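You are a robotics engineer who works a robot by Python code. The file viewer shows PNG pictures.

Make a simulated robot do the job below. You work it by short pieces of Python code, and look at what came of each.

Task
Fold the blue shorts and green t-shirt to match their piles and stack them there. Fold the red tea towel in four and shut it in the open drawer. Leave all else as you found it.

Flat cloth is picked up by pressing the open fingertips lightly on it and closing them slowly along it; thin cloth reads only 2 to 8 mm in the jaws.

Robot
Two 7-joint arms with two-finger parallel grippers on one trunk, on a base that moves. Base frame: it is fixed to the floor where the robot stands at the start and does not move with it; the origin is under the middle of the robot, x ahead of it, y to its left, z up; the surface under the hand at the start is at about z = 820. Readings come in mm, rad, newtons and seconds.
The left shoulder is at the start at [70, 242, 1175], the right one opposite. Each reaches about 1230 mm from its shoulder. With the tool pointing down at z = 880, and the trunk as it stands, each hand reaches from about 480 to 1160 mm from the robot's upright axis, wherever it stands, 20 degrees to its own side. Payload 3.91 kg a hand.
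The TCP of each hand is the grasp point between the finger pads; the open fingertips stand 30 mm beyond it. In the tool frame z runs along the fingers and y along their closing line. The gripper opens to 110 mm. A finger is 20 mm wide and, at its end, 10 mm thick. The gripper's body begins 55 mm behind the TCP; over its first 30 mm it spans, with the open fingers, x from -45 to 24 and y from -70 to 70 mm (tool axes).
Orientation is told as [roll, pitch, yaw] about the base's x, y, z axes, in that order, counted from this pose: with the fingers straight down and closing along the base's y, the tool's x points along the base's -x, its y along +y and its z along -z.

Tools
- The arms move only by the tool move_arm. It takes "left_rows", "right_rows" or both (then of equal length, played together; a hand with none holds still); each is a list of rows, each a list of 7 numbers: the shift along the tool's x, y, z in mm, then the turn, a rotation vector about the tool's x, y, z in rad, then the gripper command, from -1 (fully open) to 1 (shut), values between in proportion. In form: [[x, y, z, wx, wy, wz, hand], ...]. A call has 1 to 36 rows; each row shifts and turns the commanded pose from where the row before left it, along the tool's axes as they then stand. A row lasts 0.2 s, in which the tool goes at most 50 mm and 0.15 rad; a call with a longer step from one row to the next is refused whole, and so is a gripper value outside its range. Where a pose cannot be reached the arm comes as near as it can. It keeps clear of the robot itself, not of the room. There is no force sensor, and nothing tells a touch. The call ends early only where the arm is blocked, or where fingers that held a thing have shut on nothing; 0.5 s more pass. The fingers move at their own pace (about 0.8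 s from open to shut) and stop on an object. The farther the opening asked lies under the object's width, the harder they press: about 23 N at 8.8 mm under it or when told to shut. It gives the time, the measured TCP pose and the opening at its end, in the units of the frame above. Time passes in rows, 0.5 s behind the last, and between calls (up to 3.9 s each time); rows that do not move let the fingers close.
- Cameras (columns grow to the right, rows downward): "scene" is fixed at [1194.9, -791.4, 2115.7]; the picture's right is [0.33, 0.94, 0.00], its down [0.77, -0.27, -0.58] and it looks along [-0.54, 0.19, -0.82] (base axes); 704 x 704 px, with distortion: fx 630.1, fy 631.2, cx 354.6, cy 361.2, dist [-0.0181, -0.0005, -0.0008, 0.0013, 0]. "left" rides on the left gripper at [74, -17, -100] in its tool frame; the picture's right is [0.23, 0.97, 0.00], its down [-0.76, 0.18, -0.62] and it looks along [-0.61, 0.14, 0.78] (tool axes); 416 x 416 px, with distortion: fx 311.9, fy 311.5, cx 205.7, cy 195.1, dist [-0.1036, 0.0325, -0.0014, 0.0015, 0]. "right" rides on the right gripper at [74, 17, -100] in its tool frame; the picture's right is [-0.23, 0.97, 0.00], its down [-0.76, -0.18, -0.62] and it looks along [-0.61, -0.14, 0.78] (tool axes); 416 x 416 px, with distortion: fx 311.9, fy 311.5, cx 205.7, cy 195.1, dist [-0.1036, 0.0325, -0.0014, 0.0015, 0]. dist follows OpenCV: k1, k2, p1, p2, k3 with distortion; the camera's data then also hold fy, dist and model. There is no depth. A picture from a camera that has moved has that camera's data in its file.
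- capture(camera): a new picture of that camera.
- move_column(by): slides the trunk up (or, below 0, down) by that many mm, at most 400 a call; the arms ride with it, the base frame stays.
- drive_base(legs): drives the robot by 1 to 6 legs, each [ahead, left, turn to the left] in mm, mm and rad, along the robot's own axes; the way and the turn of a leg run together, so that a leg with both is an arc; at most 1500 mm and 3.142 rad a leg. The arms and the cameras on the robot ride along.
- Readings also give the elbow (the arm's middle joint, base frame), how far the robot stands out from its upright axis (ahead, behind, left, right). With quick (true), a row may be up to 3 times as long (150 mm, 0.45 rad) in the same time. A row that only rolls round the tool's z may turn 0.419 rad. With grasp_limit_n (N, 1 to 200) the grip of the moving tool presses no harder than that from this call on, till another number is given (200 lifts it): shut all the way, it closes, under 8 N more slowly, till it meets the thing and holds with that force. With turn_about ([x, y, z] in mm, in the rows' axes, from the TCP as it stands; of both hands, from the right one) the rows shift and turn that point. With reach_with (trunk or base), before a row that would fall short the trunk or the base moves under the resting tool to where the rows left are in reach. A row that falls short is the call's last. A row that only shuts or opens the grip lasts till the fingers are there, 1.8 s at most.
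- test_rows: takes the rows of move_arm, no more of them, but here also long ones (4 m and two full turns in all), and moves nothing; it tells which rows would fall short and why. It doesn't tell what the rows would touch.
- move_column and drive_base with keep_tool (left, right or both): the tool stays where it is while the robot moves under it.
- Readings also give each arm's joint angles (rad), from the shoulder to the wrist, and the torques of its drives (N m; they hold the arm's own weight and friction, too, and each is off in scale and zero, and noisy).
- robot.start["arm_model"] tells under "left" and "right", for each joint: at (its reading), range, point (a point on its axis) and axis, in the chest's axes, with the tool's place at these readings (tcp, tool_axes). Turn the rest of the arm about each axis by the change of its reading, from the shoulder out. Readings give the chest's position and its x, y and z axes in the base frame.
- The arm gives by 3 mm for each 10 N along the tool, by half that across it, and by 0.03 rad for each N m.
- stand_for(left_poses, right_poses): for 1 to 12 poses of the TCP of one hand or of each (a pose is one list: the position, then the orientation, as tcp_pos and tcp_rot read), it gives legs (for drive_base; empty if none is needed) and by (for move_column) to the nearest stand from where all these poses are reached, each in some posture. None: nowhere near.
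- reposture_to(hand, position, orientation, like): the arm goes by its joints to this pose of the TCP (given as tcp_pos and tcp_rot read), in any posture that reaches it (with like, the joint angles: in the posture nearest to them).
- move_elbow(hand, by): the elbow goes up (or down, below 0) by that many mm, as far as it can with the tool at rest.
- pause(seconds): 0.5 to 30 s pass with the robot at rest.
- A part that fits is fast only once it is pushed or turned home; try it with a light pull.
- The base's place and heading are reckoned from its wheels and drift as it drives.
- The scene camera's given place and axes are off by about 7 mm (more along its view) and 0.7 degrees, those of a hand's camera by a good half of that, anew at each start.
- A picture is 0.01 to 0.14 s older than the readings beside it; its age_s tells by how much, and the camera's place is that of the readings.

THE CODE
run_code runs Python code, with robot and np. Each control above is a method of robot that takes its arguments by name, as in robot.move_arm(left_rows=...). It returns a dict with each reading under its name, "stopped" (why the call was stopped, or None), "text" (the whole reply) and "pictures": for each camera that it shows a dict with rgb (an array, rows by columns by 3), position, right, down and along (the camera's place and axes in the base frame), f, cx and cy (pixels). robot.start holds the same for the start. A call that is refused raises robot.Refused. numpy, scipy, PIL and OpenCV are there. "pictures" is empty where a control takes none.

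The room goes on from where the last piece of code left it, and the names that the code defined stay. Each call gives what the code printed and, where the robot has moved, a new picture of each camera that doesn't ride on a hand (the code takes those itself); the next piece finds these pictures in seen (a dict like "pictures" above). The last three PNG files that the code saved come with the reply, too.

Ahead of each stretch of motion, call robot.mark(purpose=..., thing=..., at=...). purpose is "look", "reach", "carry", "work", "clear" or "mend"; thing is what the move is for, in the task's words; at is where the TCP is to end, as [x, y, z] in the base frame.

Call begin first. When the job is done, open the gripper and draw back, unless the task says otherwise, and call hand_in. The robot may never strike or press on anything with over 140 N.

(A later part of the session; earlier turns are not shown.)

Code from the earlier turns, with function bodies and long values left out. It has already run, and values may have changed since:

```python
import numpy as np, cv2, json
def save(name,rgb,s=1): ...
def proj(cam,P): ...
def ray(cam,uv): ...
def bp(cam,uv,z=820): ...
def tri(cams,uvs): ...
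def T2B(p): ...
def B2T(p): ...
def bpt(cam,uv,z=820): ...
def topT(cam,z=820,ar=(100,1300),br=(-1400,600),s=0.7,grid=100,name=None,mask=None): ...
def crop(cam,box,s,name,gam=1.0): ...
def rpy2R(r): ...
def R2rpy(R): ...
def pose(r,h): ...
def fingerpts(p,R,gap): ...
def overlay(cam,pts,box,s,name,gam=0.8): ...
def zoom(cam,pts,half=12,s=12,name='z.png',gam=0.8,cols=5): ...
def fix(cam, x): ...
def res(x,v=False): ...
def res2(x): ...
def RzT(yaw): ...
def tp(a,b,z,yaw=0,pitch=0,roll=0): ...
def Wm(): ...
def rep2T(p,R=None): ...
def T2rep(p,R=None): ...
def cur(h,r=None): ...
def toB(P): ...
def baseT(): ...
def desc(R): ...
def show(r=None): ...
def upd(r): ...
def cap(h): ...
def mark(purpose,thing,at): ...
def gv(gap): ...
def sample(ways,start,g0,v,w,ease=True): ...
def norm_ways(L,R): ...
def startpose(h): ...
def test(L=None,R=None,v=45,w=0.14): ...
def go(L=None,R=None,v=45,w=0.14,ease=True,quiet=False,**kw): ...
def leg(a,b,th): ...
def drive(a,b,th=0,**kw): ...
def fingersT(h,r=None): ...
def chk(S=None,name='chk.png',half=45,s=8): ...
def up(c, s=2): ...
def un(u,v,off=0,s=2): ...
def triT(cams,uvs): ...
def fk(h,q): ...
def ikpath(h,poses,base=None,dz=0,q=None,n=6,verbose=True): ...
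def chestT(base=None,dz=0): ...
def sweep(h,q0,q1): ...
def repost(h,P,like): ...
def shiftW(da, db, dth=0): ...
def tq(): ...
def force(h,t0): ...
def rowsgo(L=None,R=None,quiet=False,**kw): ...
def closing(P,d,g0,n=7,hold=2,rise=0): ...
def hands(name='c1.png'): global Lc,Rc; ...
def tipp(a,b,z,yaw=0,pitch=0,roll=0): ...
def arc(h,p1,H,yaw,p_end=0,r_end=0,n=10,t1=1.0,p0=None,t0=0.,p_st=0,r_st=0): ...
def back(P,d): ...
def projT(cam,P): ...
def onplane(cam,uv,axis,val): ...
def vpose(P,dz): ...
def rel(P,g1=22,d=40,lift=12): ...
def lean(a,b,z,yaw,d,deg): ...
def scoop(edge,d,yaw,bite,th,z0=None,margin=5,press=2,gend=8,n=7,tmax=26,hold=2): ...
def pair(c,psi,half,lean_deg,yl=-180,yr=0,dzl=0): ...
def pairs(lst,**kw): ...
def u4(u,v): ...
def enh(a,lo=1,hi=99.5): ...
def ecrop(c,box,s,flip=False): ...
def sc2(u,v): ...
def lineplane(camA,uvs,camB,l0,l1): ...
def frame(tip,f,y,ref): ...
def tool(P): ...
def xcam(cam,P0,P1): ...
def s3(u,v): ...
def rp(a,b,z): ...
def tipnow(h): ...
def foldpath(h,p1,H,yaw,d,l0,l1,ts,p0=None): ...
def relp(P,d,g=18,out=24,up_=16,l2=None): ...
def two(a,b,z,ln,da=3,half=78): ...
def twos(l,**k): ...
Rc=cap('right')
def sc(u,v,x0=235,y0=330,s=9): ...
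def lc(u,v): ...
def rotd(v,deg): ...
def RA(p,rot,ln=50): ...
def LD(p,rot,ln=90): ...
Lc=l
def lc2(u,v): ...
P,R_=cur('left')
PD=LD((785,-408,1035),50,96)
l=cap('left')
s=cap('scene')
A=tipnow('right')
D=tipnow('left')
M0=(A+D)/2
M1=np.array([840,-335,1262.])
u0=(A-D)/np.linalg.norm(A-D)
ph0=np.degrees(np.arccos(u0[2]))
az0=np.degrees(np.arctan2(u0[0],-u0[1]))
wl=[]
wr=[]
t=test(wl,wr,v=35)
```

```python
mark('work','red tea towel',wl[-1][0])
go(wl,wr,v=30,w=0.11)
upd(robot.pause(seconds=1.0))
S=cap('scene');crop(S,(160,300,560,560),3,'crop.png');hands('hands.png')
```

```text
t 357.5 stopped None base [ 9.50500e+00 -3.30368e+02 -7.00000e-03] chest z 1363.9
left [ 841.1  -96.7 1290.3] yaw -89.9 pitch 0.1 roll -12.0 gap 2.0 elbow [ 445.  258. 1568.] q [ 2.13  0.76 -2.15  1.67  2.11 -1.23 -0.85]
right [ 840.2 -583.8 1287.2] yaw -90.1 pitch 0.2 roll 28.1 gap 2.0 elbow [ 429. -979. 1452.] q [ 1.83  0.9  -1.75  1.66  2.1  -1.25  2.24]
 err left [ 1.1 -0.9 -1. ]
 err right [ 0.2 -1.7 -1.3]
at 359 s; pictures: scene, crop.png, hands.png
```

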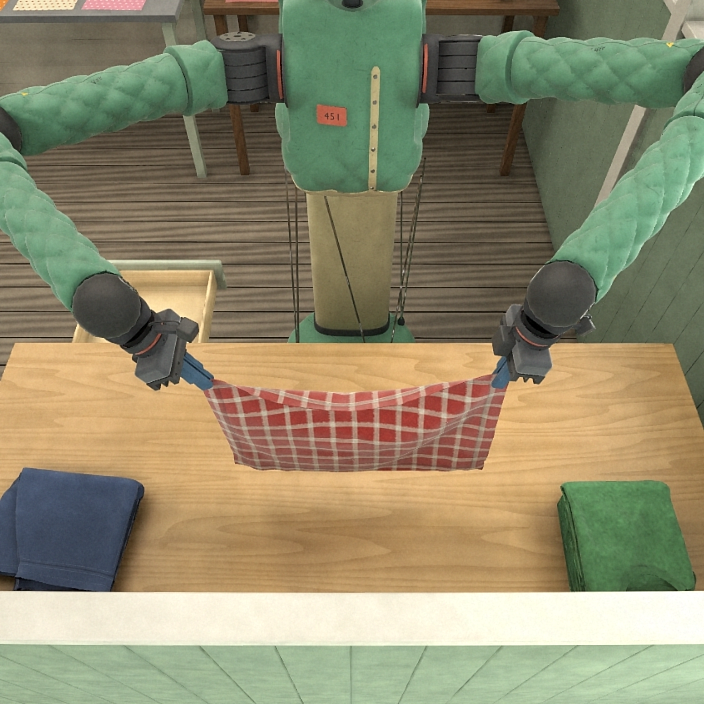

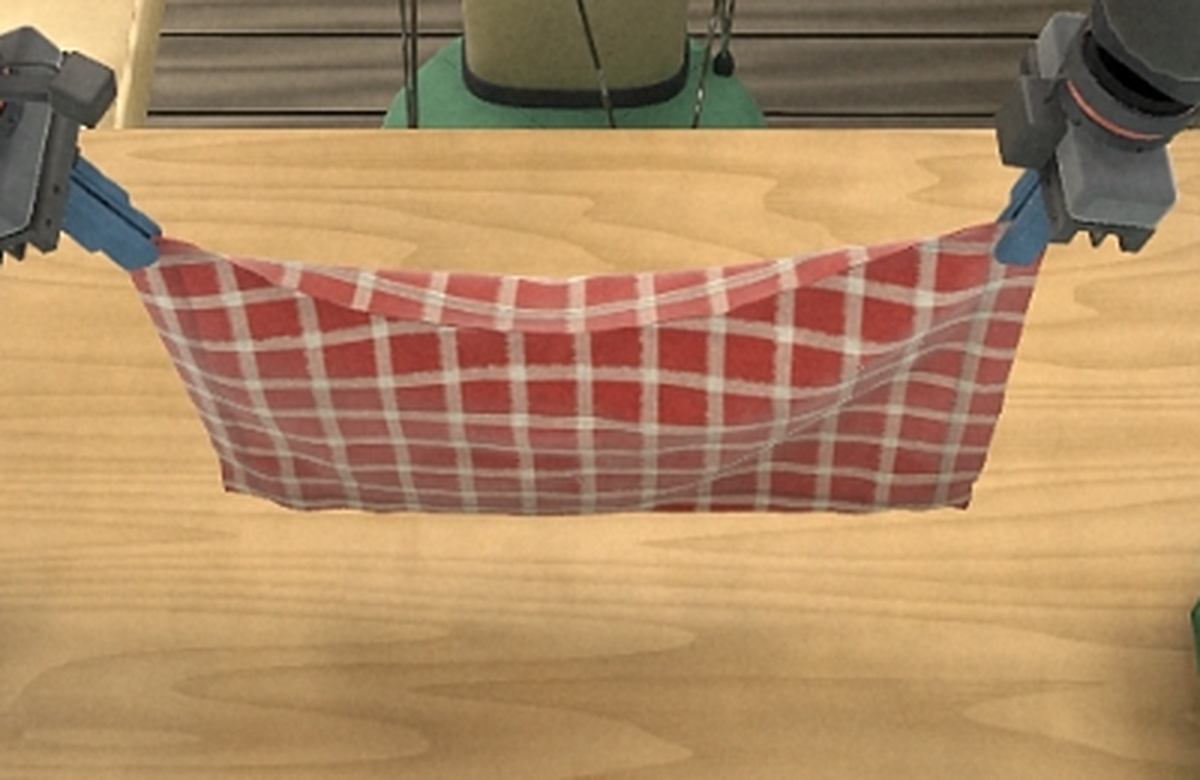

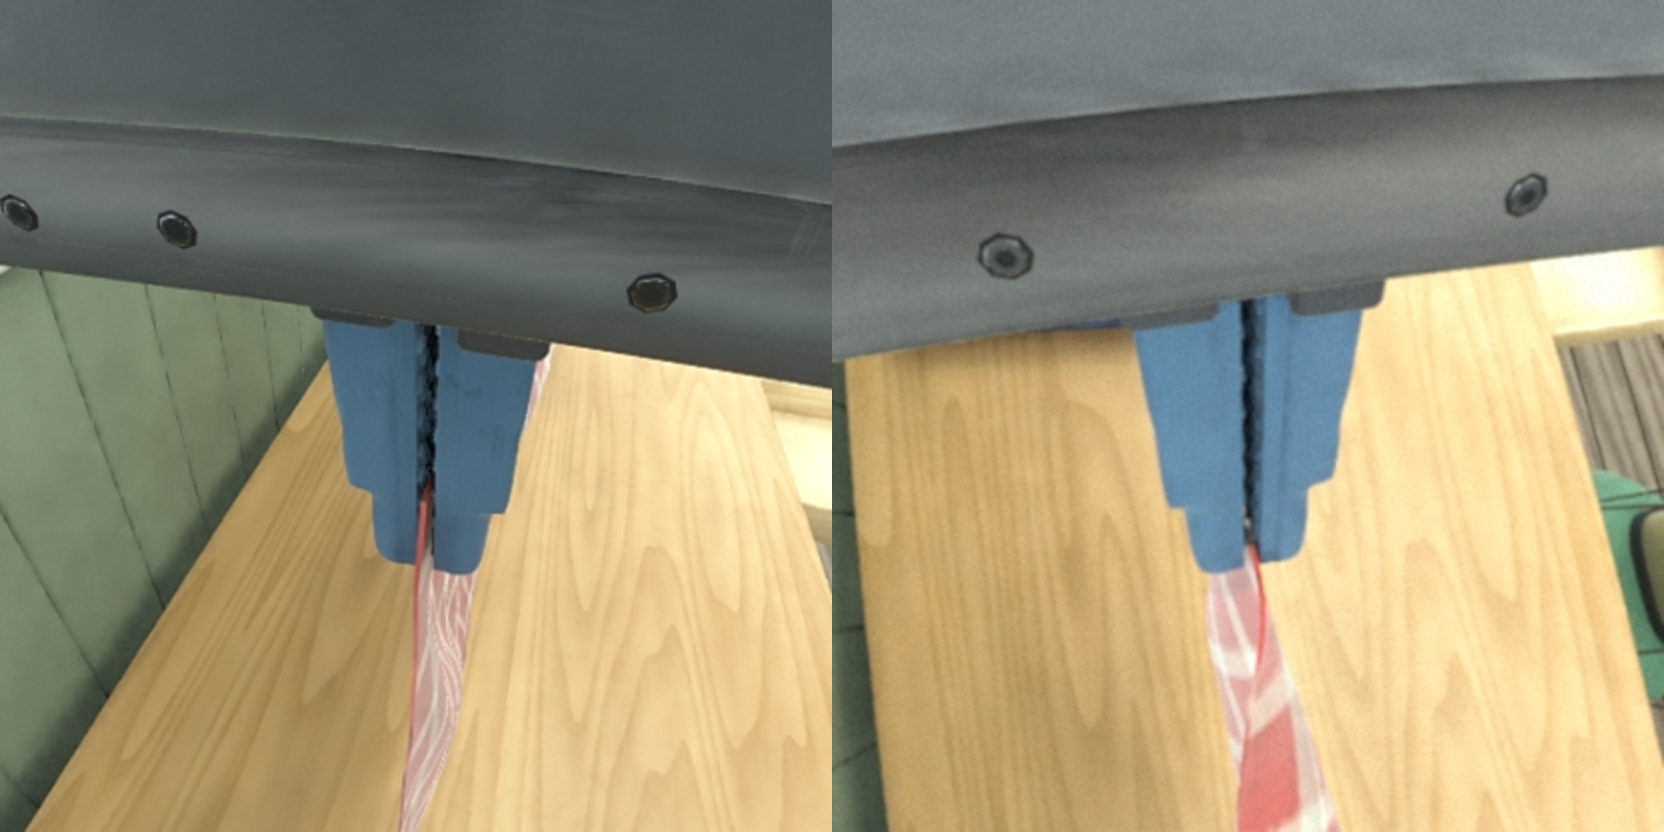

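```python
S=cap('scene');crop(S,(190,360,520,490),4,'crop.png')
def s3(u,v): return sc(u,v,160,300,3)
for nm,p in {'BR':(226,490),'BL':(967,507),'bm':(590,513),'top':(580,278),'edge':(575,332)}.items():
    print(nm,[onplane(S,[s3(*p)],0,a)[0] for a in (825,840,855)])
# vertical-plane rectified view
bs=np.arange(-640,-40,0.5);zs=np.arange(1320,860,-0.5)
Bb,Zz=np.meshgrid(bs,zs);P=T2B(np.stack([np.full_like(Bb,840),Bb,Zz],-1))
uv=proj(S,P).astype(np.float32);im=cv2.remap(np.ascontiguousarray(S['rgb']),uv[...,0],uv[...,1],cv2.INTER_CUBIC)
for b in range(-600,-40,50): cv2.line(im,(int((b+640)*2),0),(int((b+640)*2),20),(0,0,0),1);cv2.putText(im,str(b),(int((b+640)*2)+2,12),0,0.45,(0,0,0),1)
for z in range(900,1320,50): cv2.line(im,(0,int((1320-z)*2)),(20,int((1320-z)*2)),(0,0,0),1);cv2.putText(im,str(z),(2,int((1320-z)*2)-2),0,0.45,(0,0,0),1)
save('e.png',im)
```

```text
BR [array([ 825. , -577.5,  937.2]), array([ 840. , -571.3,  968.4]), array([ 855. , -565.1,  999.6])]
BL [array([825. , -65. , 909.3]), array([840. , -72.3, 941.3]), array([855. , -79.7, 973.2])]
bm [array([ 825. , -328. ,  900.5]), array([ 840. , -328.4,  932.7]), array([ 855. , -328.8,  964.9])]
top [array([ 825. , -336.3, 1210.3]), array([ 840. , -336.5, 1234.3]), array([ 855. , -336.6, 1258.3])]
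edge [array([ 825. , -339. , 1150.2]), array([ 840. , -339.1, 1175.8]), array([ 855. , -339.2, 1201.4])]
at 359 s; pictures: crop.png, e.png
```

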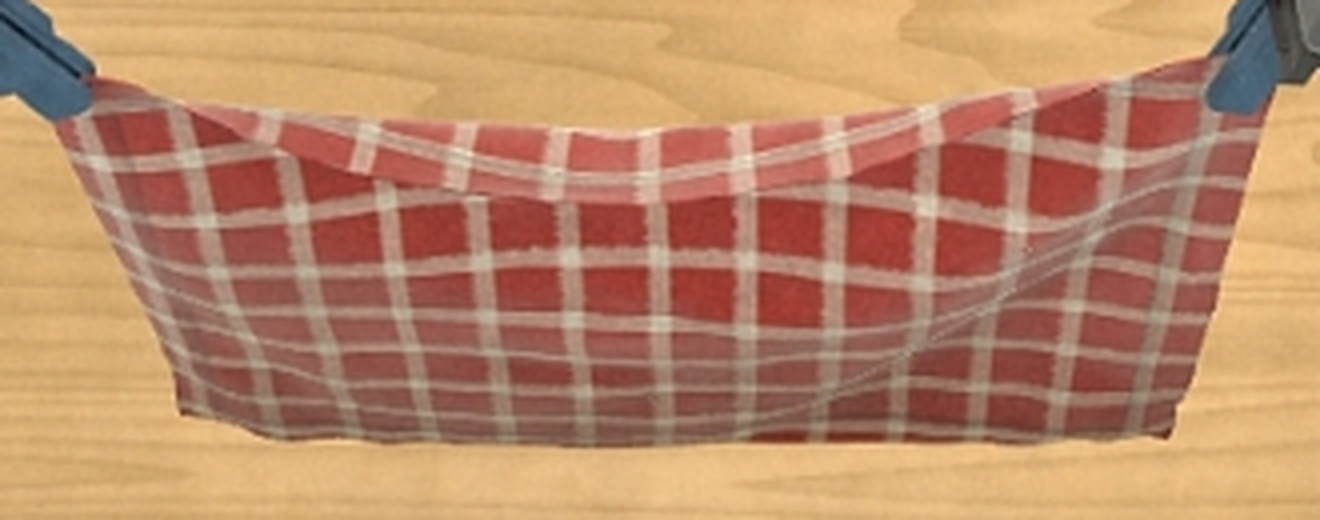

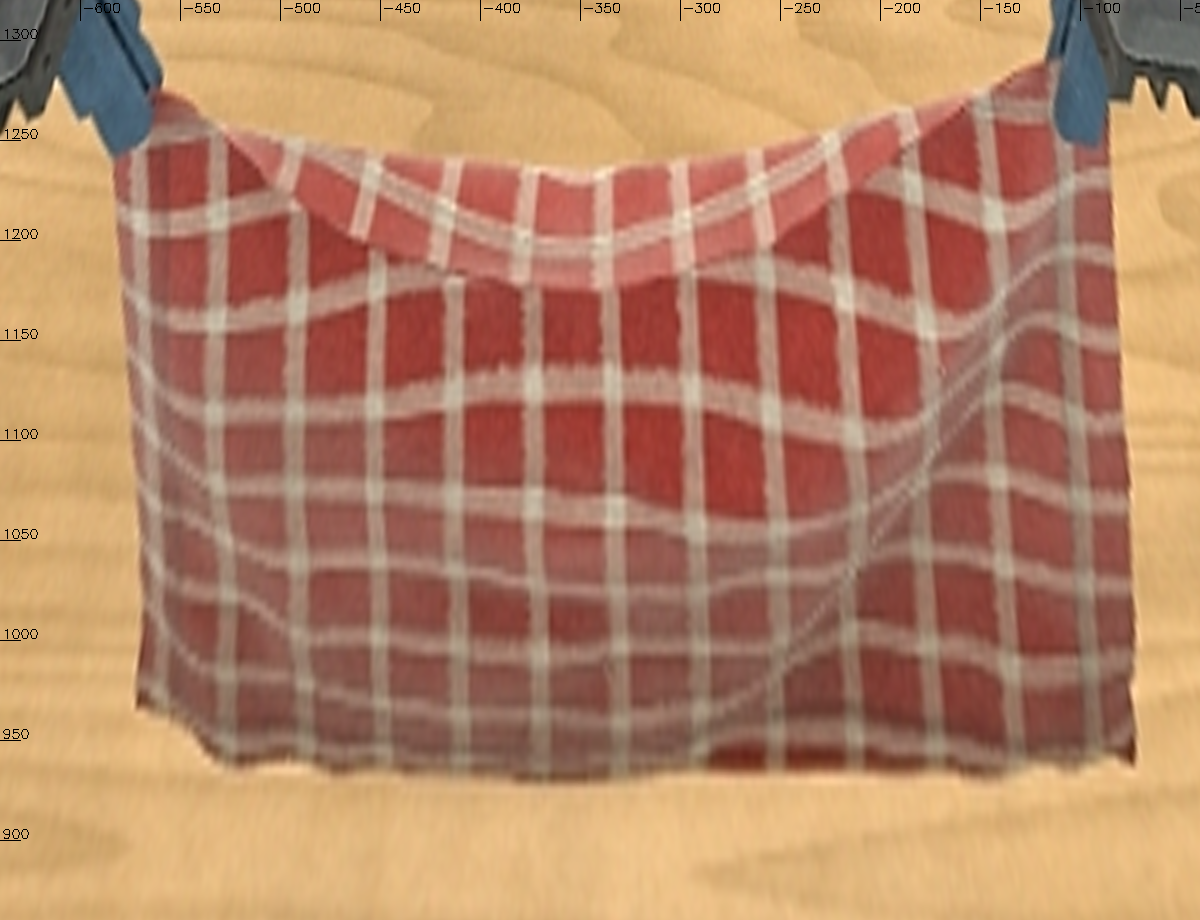

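```python
def TW(a,z,pitch,half=240,bc=-335,rl=-10,rr=28):
    return tipp(a,bc+half,z,-90,pitch,rl),tipp(a,bc-half,z,-90,pitch,rr)
seq=[(848,1215,0,238),(840,1165,3,240),(800,1138,6,240),(730,1095,8,240),(660,1040,6,240),(605,980,0,240)]
o=[TW(*x) for x in seq];wl=[x[0] for x in o];wr=[x[1] for x in o]
t=test(wl,wr,v=28);print(t[:400]);ikpath('right',wr[-2:]);ikpath('left',wl[-2:])
if 'short' not in t:
    mark('work','red tea towel',wl[-1][0])
    go(wl,wr,v=26)
    S=cap('scene');topT(S,822,(480,920),(-680,0),1.8,50,name='top.png');hands('hands.png')
```

```text
16 rows: every row is in reach
every row is in reach
right [ 657. -589. 1066.] err 0.0 0.00 q [ 1.65  1.15 -1.94  2.11  1.69 -0.84  2.44] elb [  334. -1051.  1373.] sw 579
right [ 605. -589. 1006.] err 0.1 0.00 q [ 1.58  1.16 -1.99  2.14  1.69 -0.83  2.4 ] elb [  327. -1054.  1353.] sw 565
left [ 657.  -90. 1069.] err 0.0 0.00 q [ 2.02  0.92 -2.35  2.15  1.54 -0.89 -0.41] elb [ 416.  328. 1487.] sw 560
left [ 605.  -90. 1010.] err 0.1 0.00 q [ 1.92  0.93 -2.37  2.19  1.52 -0.88 -0.4 ] elb [ 422.  332. 1454.] sw 544
t 363.5 stopped None base [ 9.50500e+00 -3.30368e+02 -7.00000e-03] chest z 1361.9
left [ 606.3  -89.  1007.9] yaw -90.0 pitch -0.2 roll -9.8 gap 2.0 elbow [ 392.  354. 1400.] q [ 1.76  1.03 -2.15  2.2   1.47 -1.01 -0.42]
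right [ 605.5 -589.8 1005.3] yaw -90.2 pitch 0.1 roll 28.2 gap 2.0 elbow [  322. -1059.  1354.] q [ 1.6   1.16 -2.    2.15  1.68 -0.82  2.42]
 err left [ 1.3  0.8 -1.6]
 err right [ 0.5 -0.7 -1.2]
at 364 s; pictures: scene, top.png, hands.png
```

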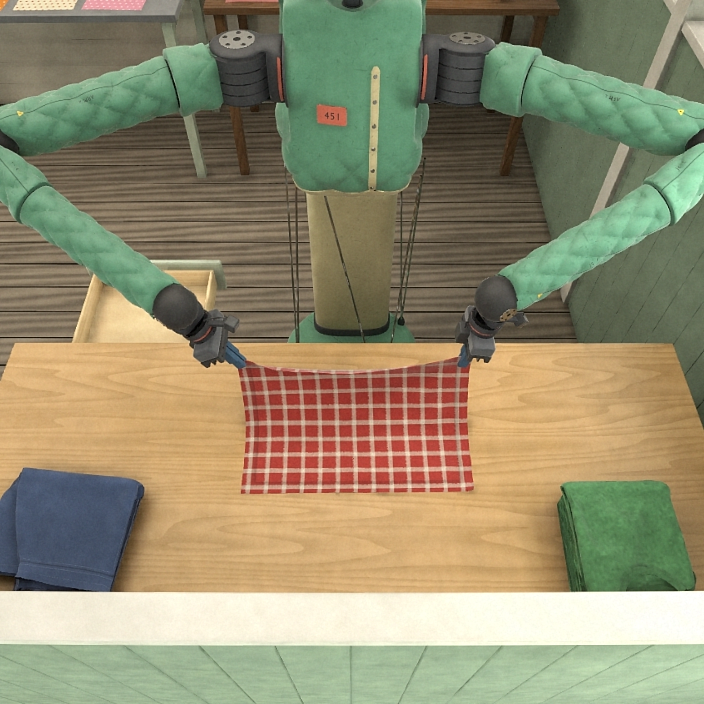

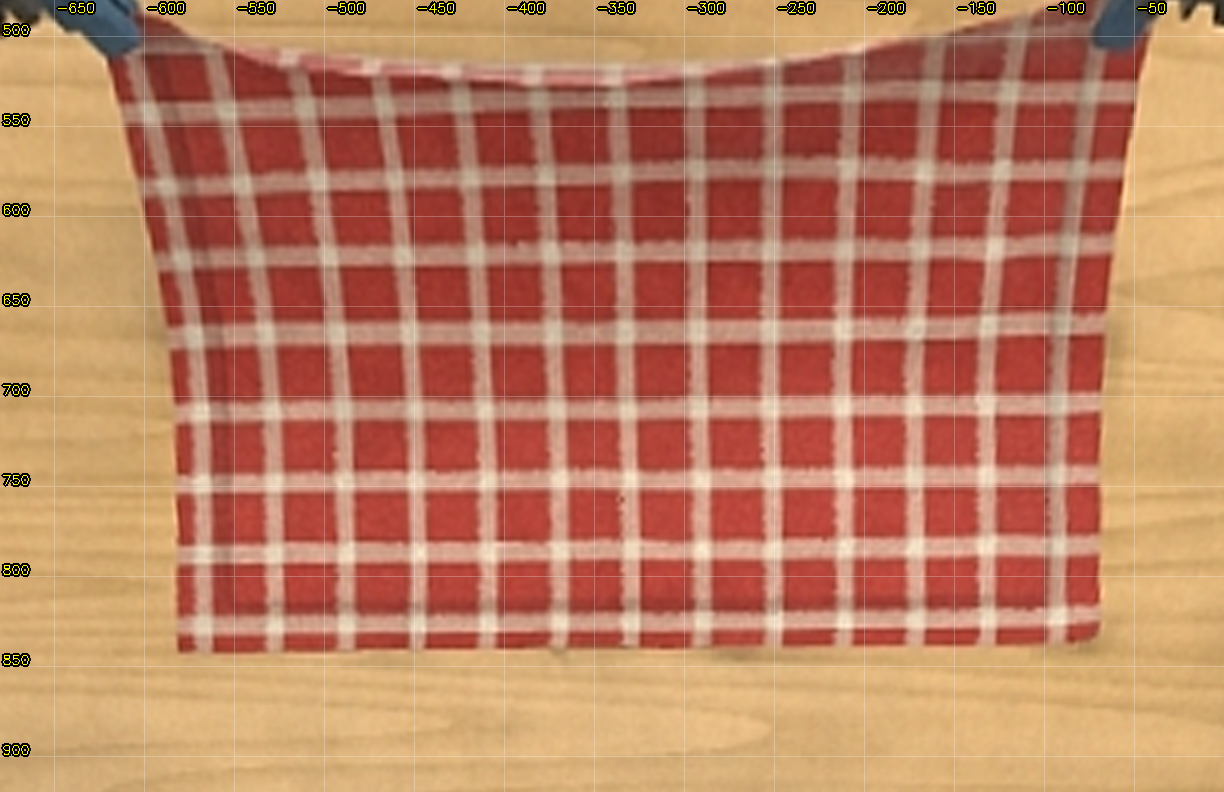

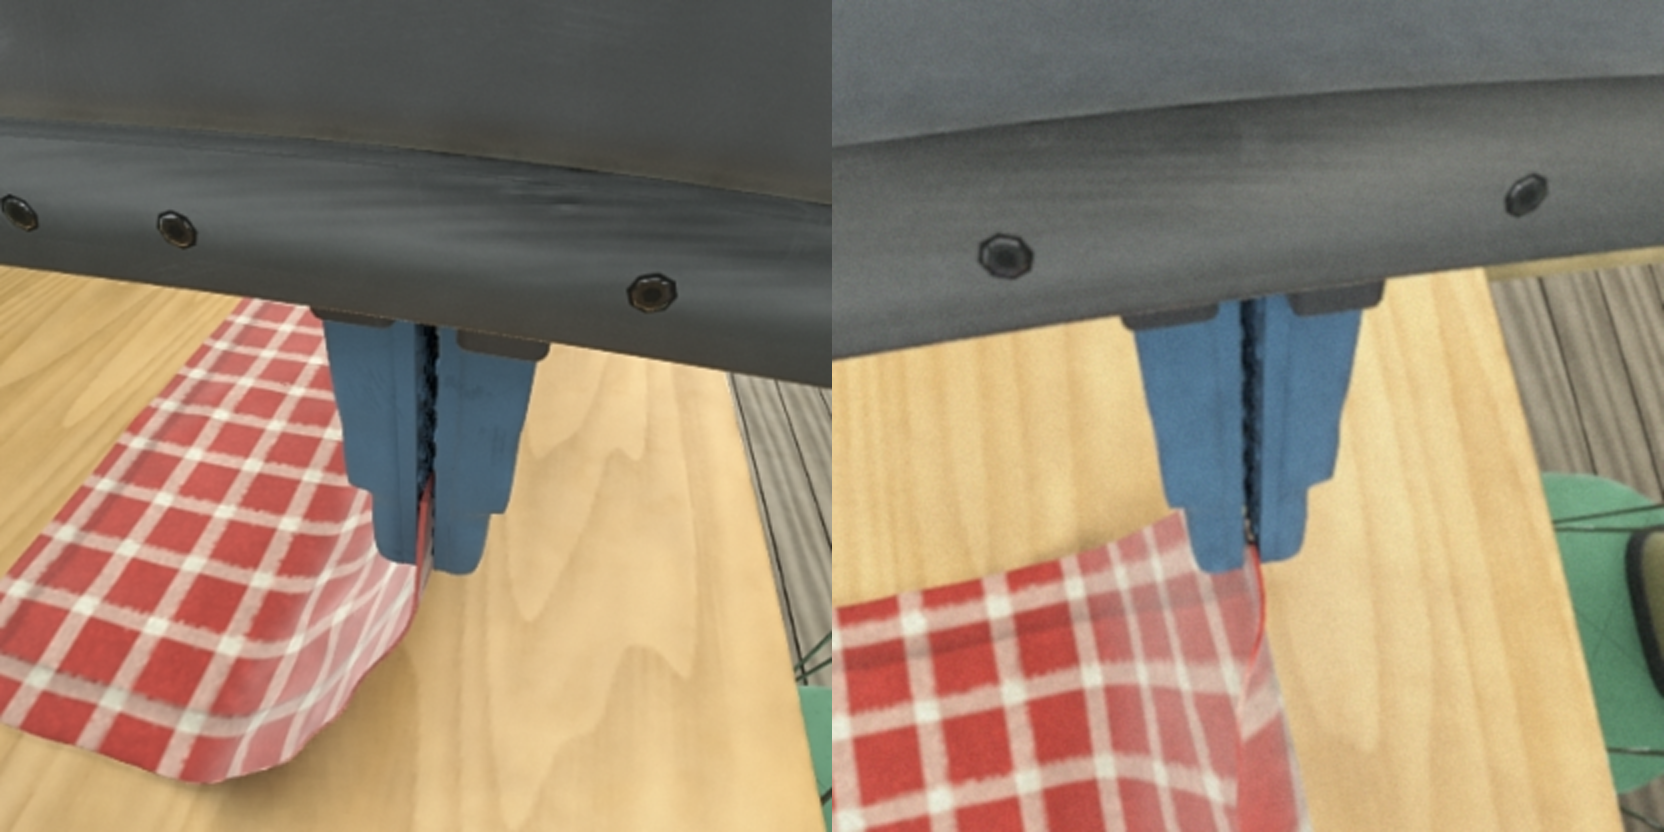

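```python
def Lp(a,b,z,ln,az=6): 
    return lean(a,b,z,-90+az,rotd((-1,0),az),ln)
def Rp(a,b,z,ln,az=-40):
    return lean(a,b,z,-90+az,rotd((-1,0),az),ln)
wl=[tipp(658,-93,972,-90,-8,-10),tipp(722,-91,955,-88,-20,-9),Lp(773,-89,915,33,10),Lp(805,-88,868,42,7)]
wr=[tipp(662,-574,975,-93,-8,28),tipp(730,-573,962,-103,-18,30),Rp(786,-572,920,40,-47),Rp(820,-571,868,45,-40)]
t=test(wl,wr,v=25);print(t[:400]);ikpath('right',wr+[Rp(829,-570,832,47)]);ikpath('left',wl[-2:])
if 'short' not in t:
    mark('work','red tea towel',wl[-1][0])
    go(wl,wr,v=25)
    S=cap('scene');topT(S,822,(560,920),(-680,0),1.8,50,name='top.png');hands('hands.png')
```

```text
15 rows: every row is in reach
every row is in reach
right [ 666. -588. 1001.] err 0.0 0.00 q [ 1.57  1.04 -1.97  1.94  1.93 -0.95  2.26] elb [  381. -1021.  1352.] sw 652
right [ 739. -587.  987.] err 0.0 0.00 q [ 1.53  0.89 -1.93  1.66  2.17 -1.14  2.21] elb [ 443. -972. 1337.] sw 758
right [ 799. -586.  943.] err 0.0 0.00 q [ 1.51  0.72 -2.03  1.36  2.37 -1.27  2.73] elb [ 505. -905. 1323.] sw 854
right [ 836. -585.  889.] err 0.0 0.00 q [ 1.4   0.58 -1.98  1.09  2.41 -1.45  2.52] elb [ 538. -844. 1268.] sw 929
right [ 846. -584.  852.] err 0.1 0.00 q [ 1.33  0.53 -1.97  0.96  2.43 -1.49  2.46] elb [ 546. -817. 1237.] sw 957
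left [789. -86. 940.] err 0.0 0.00 q [ 1.57  0.62 -2.1   1.39  2.13 -1.44 -0.8 ] elb [ 545.  200. 1343.] sw 848
left [825. -86. 890.] err 0.0 0.00 q [ 1.46  0.49 -2.09  1.09  2.21 -1.61 -0.98] elb [ 573.  137. 1287.] sw 927
t 367.1 stopped None base [ 9.50500e+00 -3.30368e+02 -7.00000e-03] chest z 1365.1
left [826.  -84.7 888.9] yaw -80.5 pitch -41.6 roll -6.2 gap 2.0 elbow [ 566.  145. 1298.] q [ 1.47  0.52 -2.09  1.14  2.2  -1.6  -0.97]
right [ 836.1 -584.7  888.3] yaw -139.6 pitch -32.7 roll 32.8 gap 2.0 elbow [ 529. -861. 1275.] q [ 1.4   0.61 -1.97  1.14  2.39 -1.42  2.54]
 err left [ 1.1  0.9 -1.4]
 err right [-0.2 -0.  -0.9]
at 368 s; pictures: scene, top.png, hands.png
```

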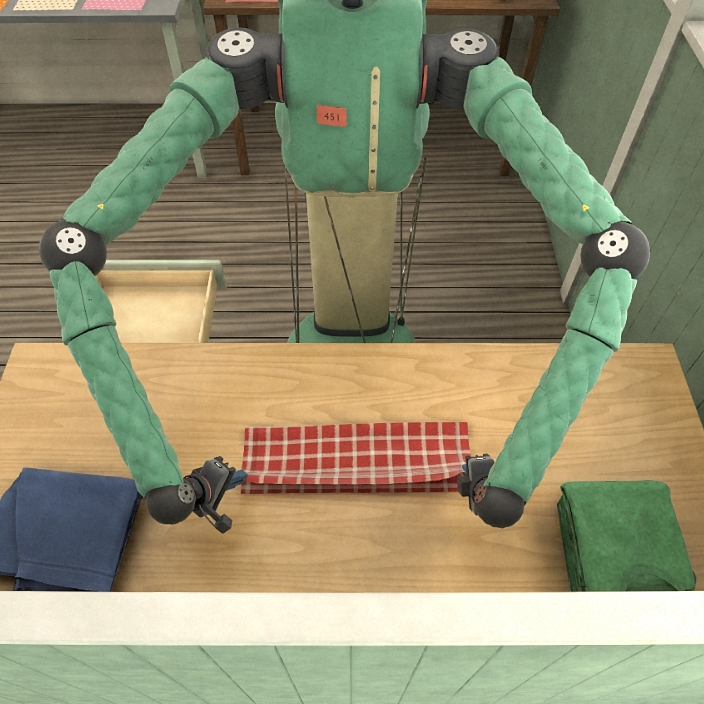

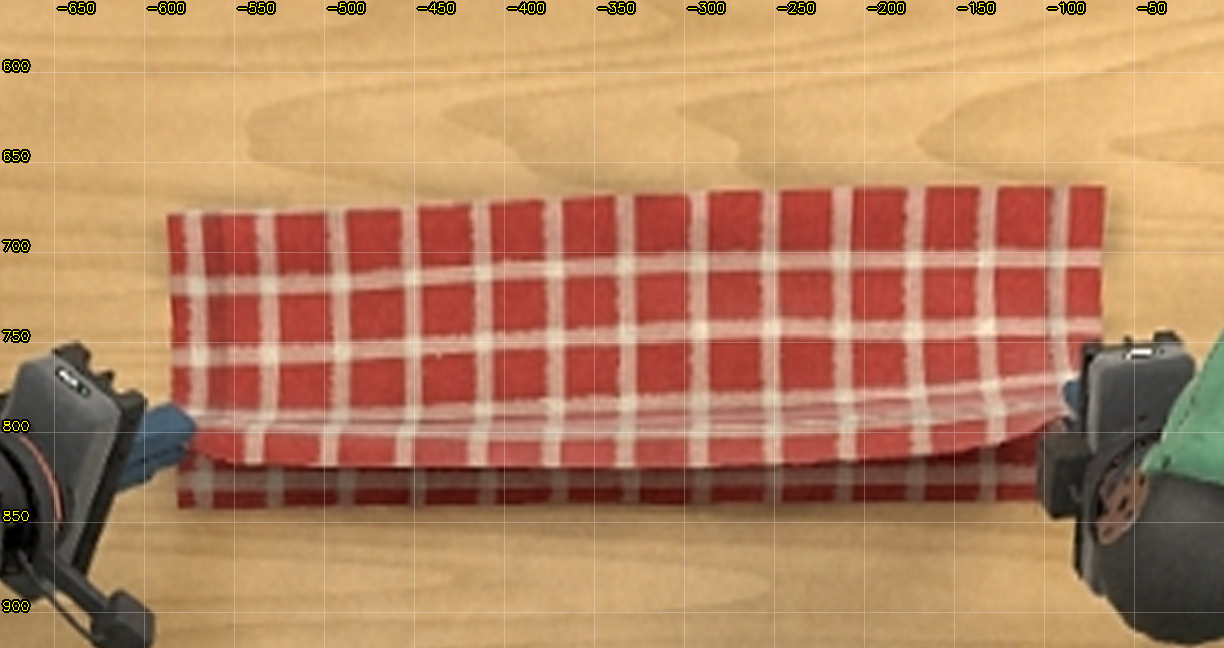

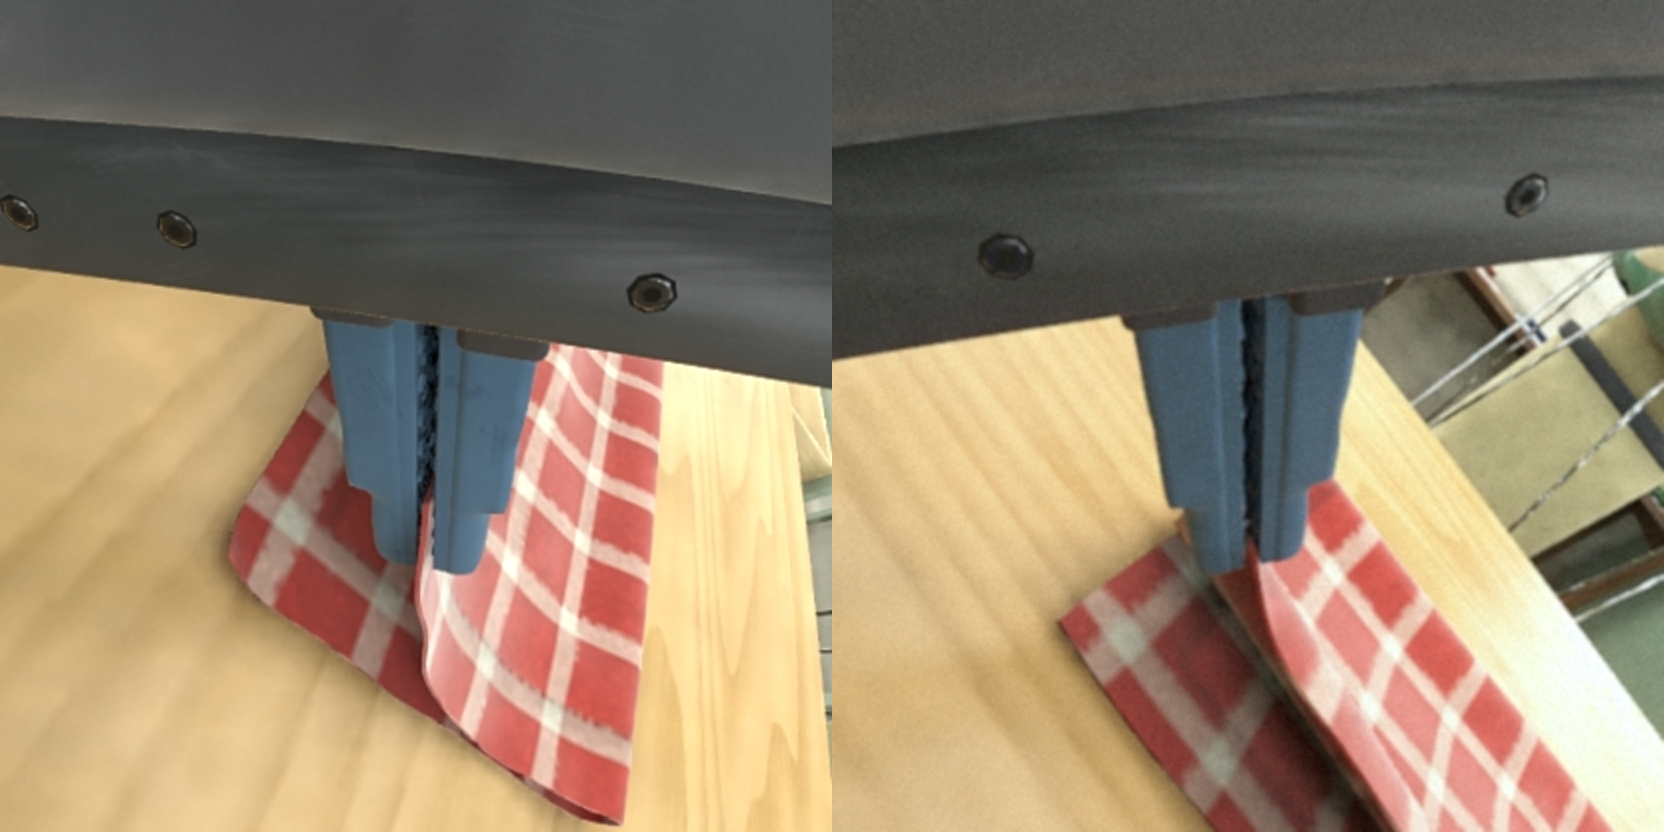

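```python
EL=Lp(816,-87.5,835,47,6);ER=Rp(835,-571,835,47,-40)
go([EL],[ER],v=12,quiet=True)
rl=relp(EL,rotd((-1,0),6),g=14,out=28,up_=14);rr=relp(ER,rotd((-1,0),-40),g=14,out=22,up_=12)
rl.append(((rl[-1][0][0]+[0,0,40],rl[-1][0][1]),rl[-1][1]));rr.append(((rr[-1][0][0]+[0,0,40],rr[-1][0][1]),rr[-1][1]))
t=test(rl,rr,v=[1,12,25]);print(t[:300])
mark('clear','red tea towel',rr[-1][0][0])
go(rl,rr,v=[1,12,25])
S=cap('scene');topT(S,823,(560,920),(-680,0),1.8,50,name='top.png');hands('hands.png')
```

```text
8 rows: every row is in reach
every row is in reach
t 371.4 stopped None base [ 9.50500e+00 -3.30368e+02 -7.00000e-03] chest z 1364.3
left [867.4 -81.6 908.2] yaw -81.1 pitch -46.6 roll -6.6 gap 18.2 elbow [ 584.  101. 1285.] q [ 1.45  0.43 -2.08  0.93  2.25 -1.76 -1.07]
right [ 869.2 -600.4  905.5] yaw -141.0 pitch -34.0 roll 34.9 gap 17.8 elbow [ 543. -839. 1274.] q [ 1.41  0.56 -1.97  1.    2.44 -1.52  2.49]
 err left [ 1.7  0.7 -1.3]
 err right [ 0.5 -1.1 -2. ]
at 371 s; pictures: scene, top.png, hands.png
```

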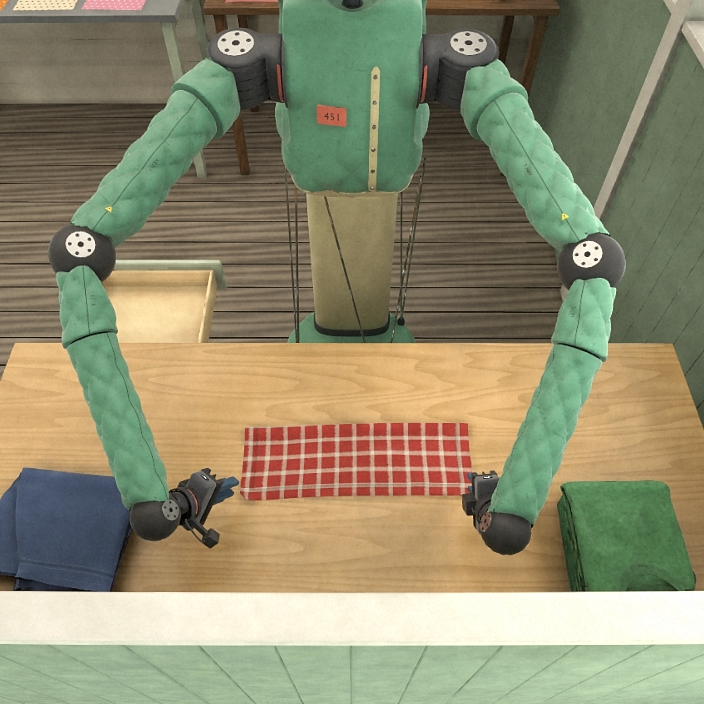

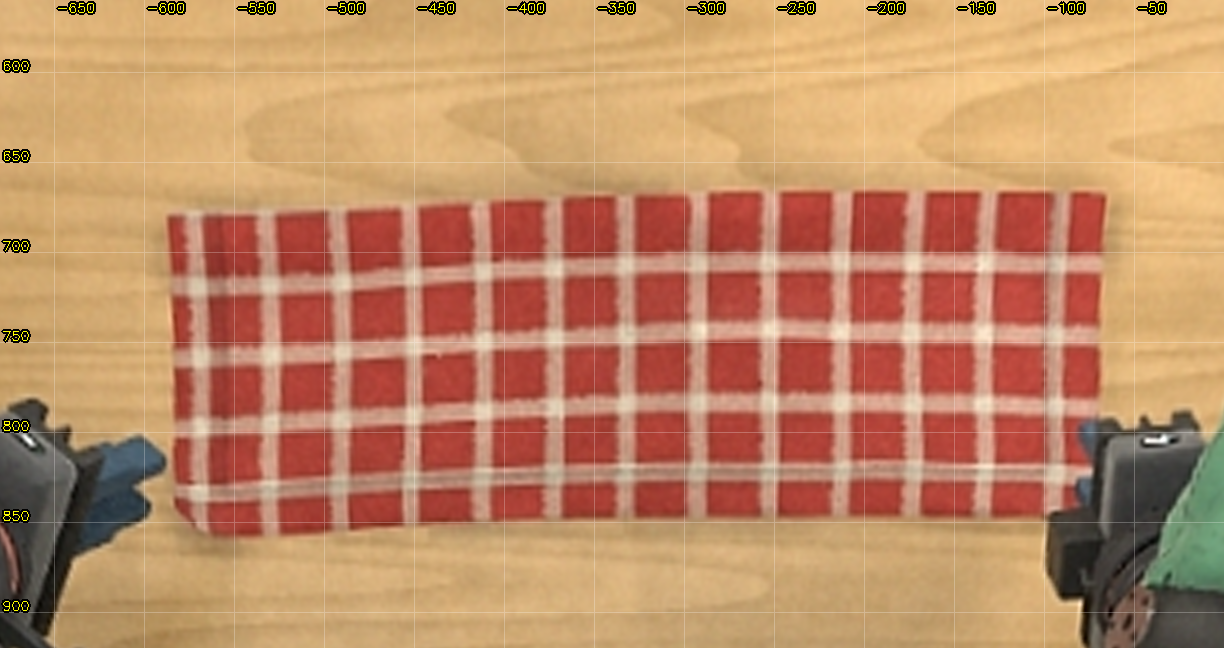

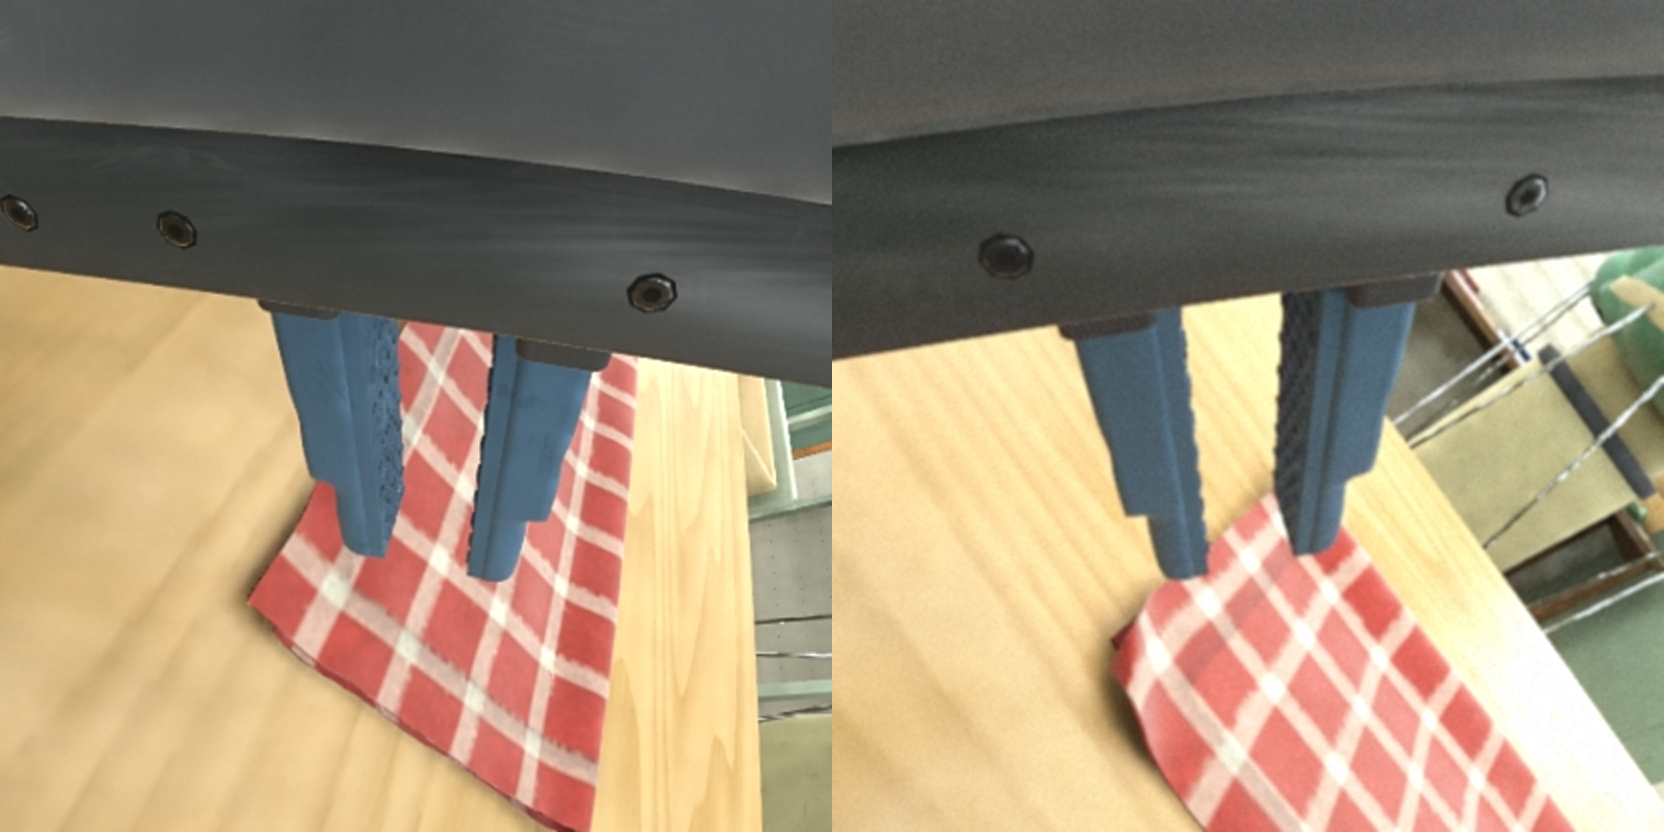

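```python
d2=np.array([-0.015,-1.])
PL,gL,rL=scoop((820,-69),d2,-181,30,2.6)
PR,gR,rR=scoop((686,-67),d2,-1,30,2.6)
HL=vpose(PL,48);HR=vpose(PR,48)
wl=[(tipp(835,-80,885,-115,-25,-6),gL),(tipp(825,-80,880,-150,-8,-5),gL),(HL,gL)]
wr=[(tipp(780,-440,905,-95,-18,22),gR),(tipp(705,-250,900,-45,-4,8),gR),(HR,gR)]
t=test(wl,wr,v=45);print(t[:500])
if 'short' not in t:
    mark('reach','red tea towel',HL[0])
    go(wl,wr,v=45)
    hands('hands.png')
    a=topT(Lc,823,(760,880),(-140,-30),5,20)
    b=topT(Rc,823,(640,760),(-140,-30),5,20)
    save('e.png',np.hstack([b,a]))
```

```text
19 rows: every row is in reach
every row is in reach
t 376.4 stopped None base [ 9.50500e+00 -3.30368e+02 -7.00000e-03] chest z 1360.9
left [821.1 -78.4 895.9] yaw 179.0 pitch -0.1 roll -3.5 gap 34.0 elbow [ 505.  249. 1331.] q [ 1.54  0.74 -2.04  1.61  1.55 -1.03 -2.28]
right [686.1 -76.5 896.7] yaw -1.0 pitch -0.2 roll -3.4 gap 34.5 elbow [ 615. -506. 1333.] q [ 1.55 -0.08 -2.07  1.46  1.6  -1.13  1.54]
 err left [ 1.3  1.2 -1.6]
 err right [ 0.2  1.1 -0.8]
at 376 s; pictures: scene, hands.png, e.png
```

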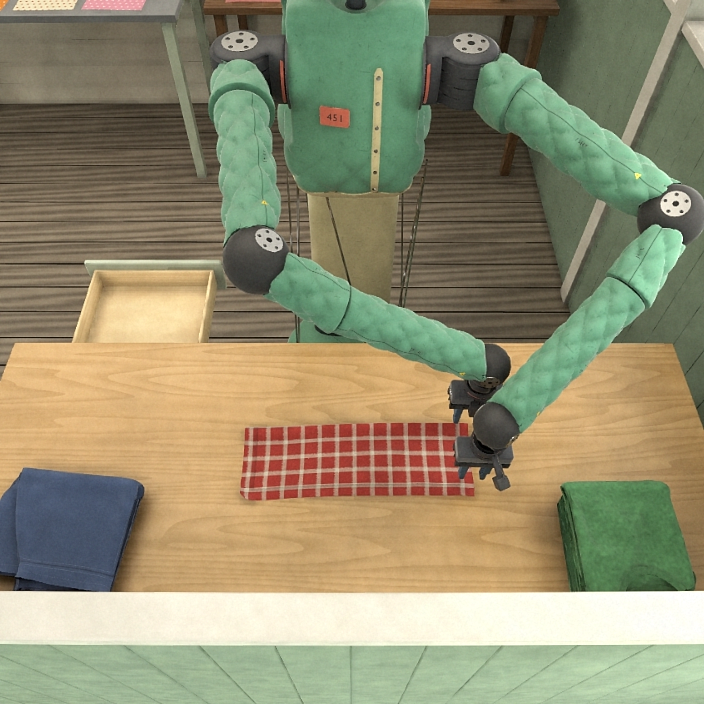

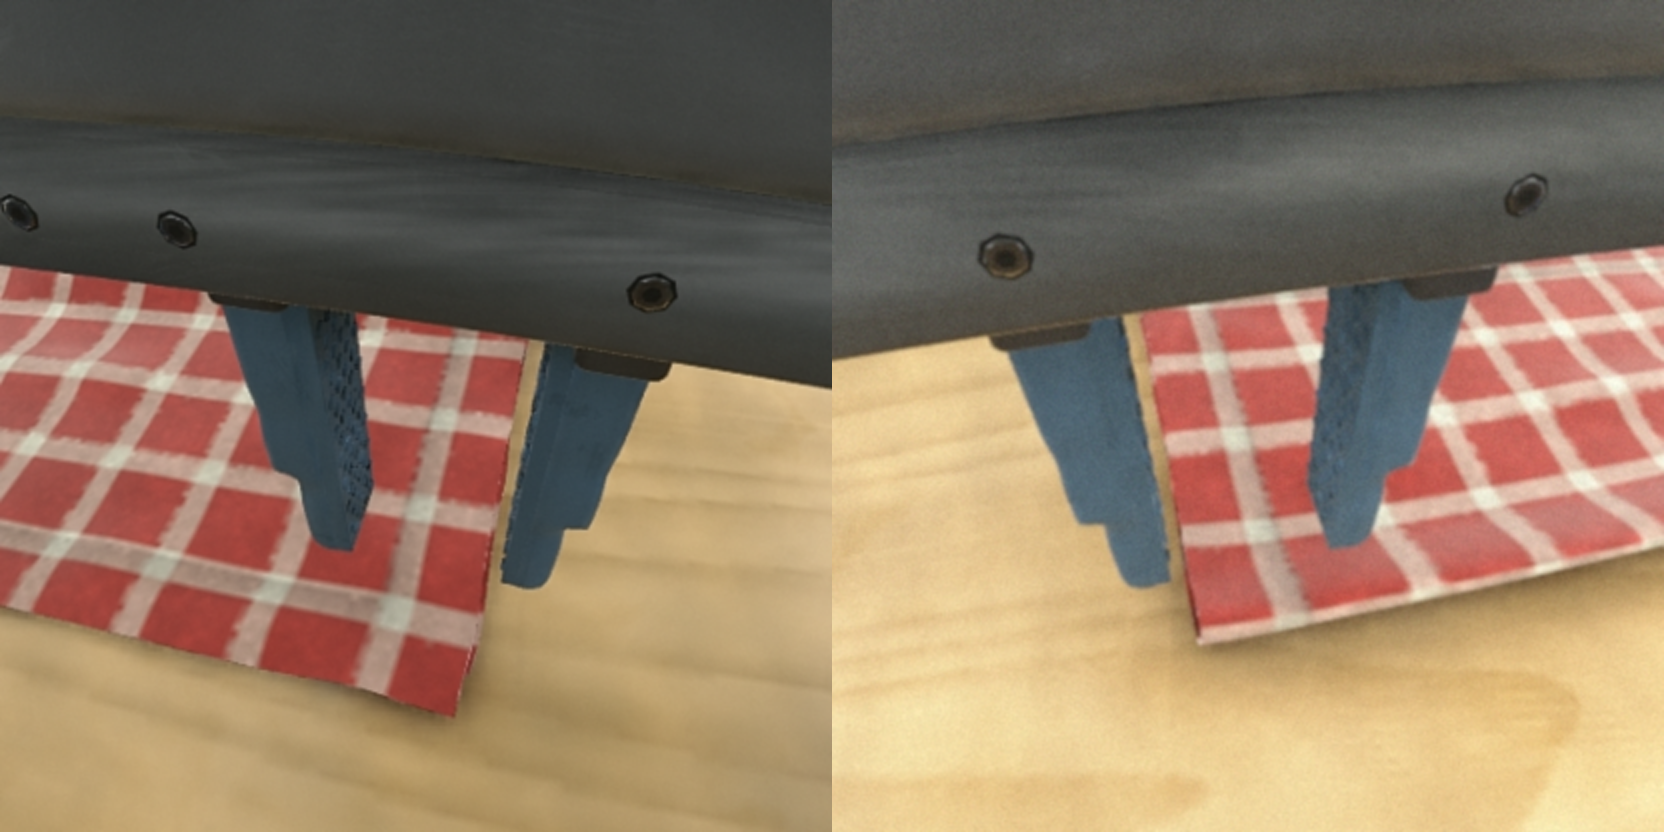

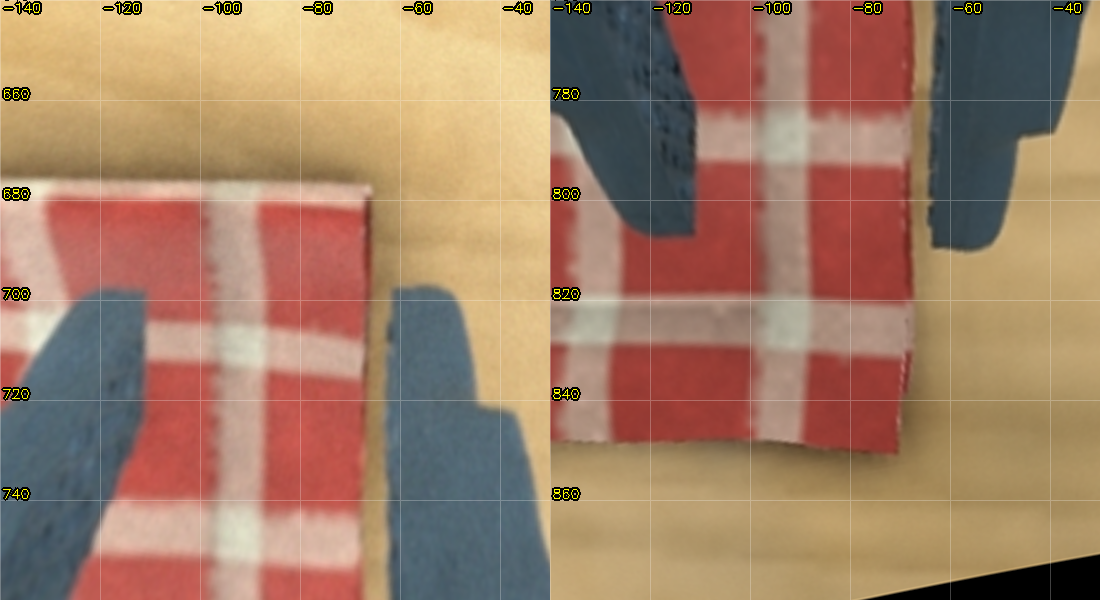

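```python
PL,gL,rL=scoop((823,-68.5),d2,-181,30,2.8,press=2.3)
PR,gR,rR=scoop((690,-67),d2,-1,30,2.8,press=2.3)
mark('reach','red tea towel',PL[0])
go([(vpose(PL,14),gL),PL],[(vpose(PR,14),gR),PR],v=[22,8],quiet=True)
rowsgo(rL,rR)
hands('hands.png');print(tipnow('left'),tipnow('right'))
S=cap('scene');topT(S,825,(560,920),(-680,0),1.8,50,name='top.png')
```

```text
t 384.5 stopped None base [ 9.50500e+00 -3.30368e+02 -7.00000e-03] chest z 1365.3
left [824.1 -85.7 852.1] yaw 179.3 pitch -0.4 roll -10.2 gap 8.5 elbow [ 502.  246. 1295.] q [ 1.44  0.74 -1.99  1.54  1.61 -0.93 -2.38]
right [690.3 -84.8 851.9] yaw -1.1 pitch -0.1 roll -10.3 gap 5.8 elbow [ 609. -478. 1305.] q [ 1.49 -0.13 -2.12  1.36  1.59 -1.2   1.52]
[822.60898938 -94.56737435 819.75333333] [689.60898938 -93.06737435 819.75333333]
at 385 s; pictures: scene, hands.png, top.png
```

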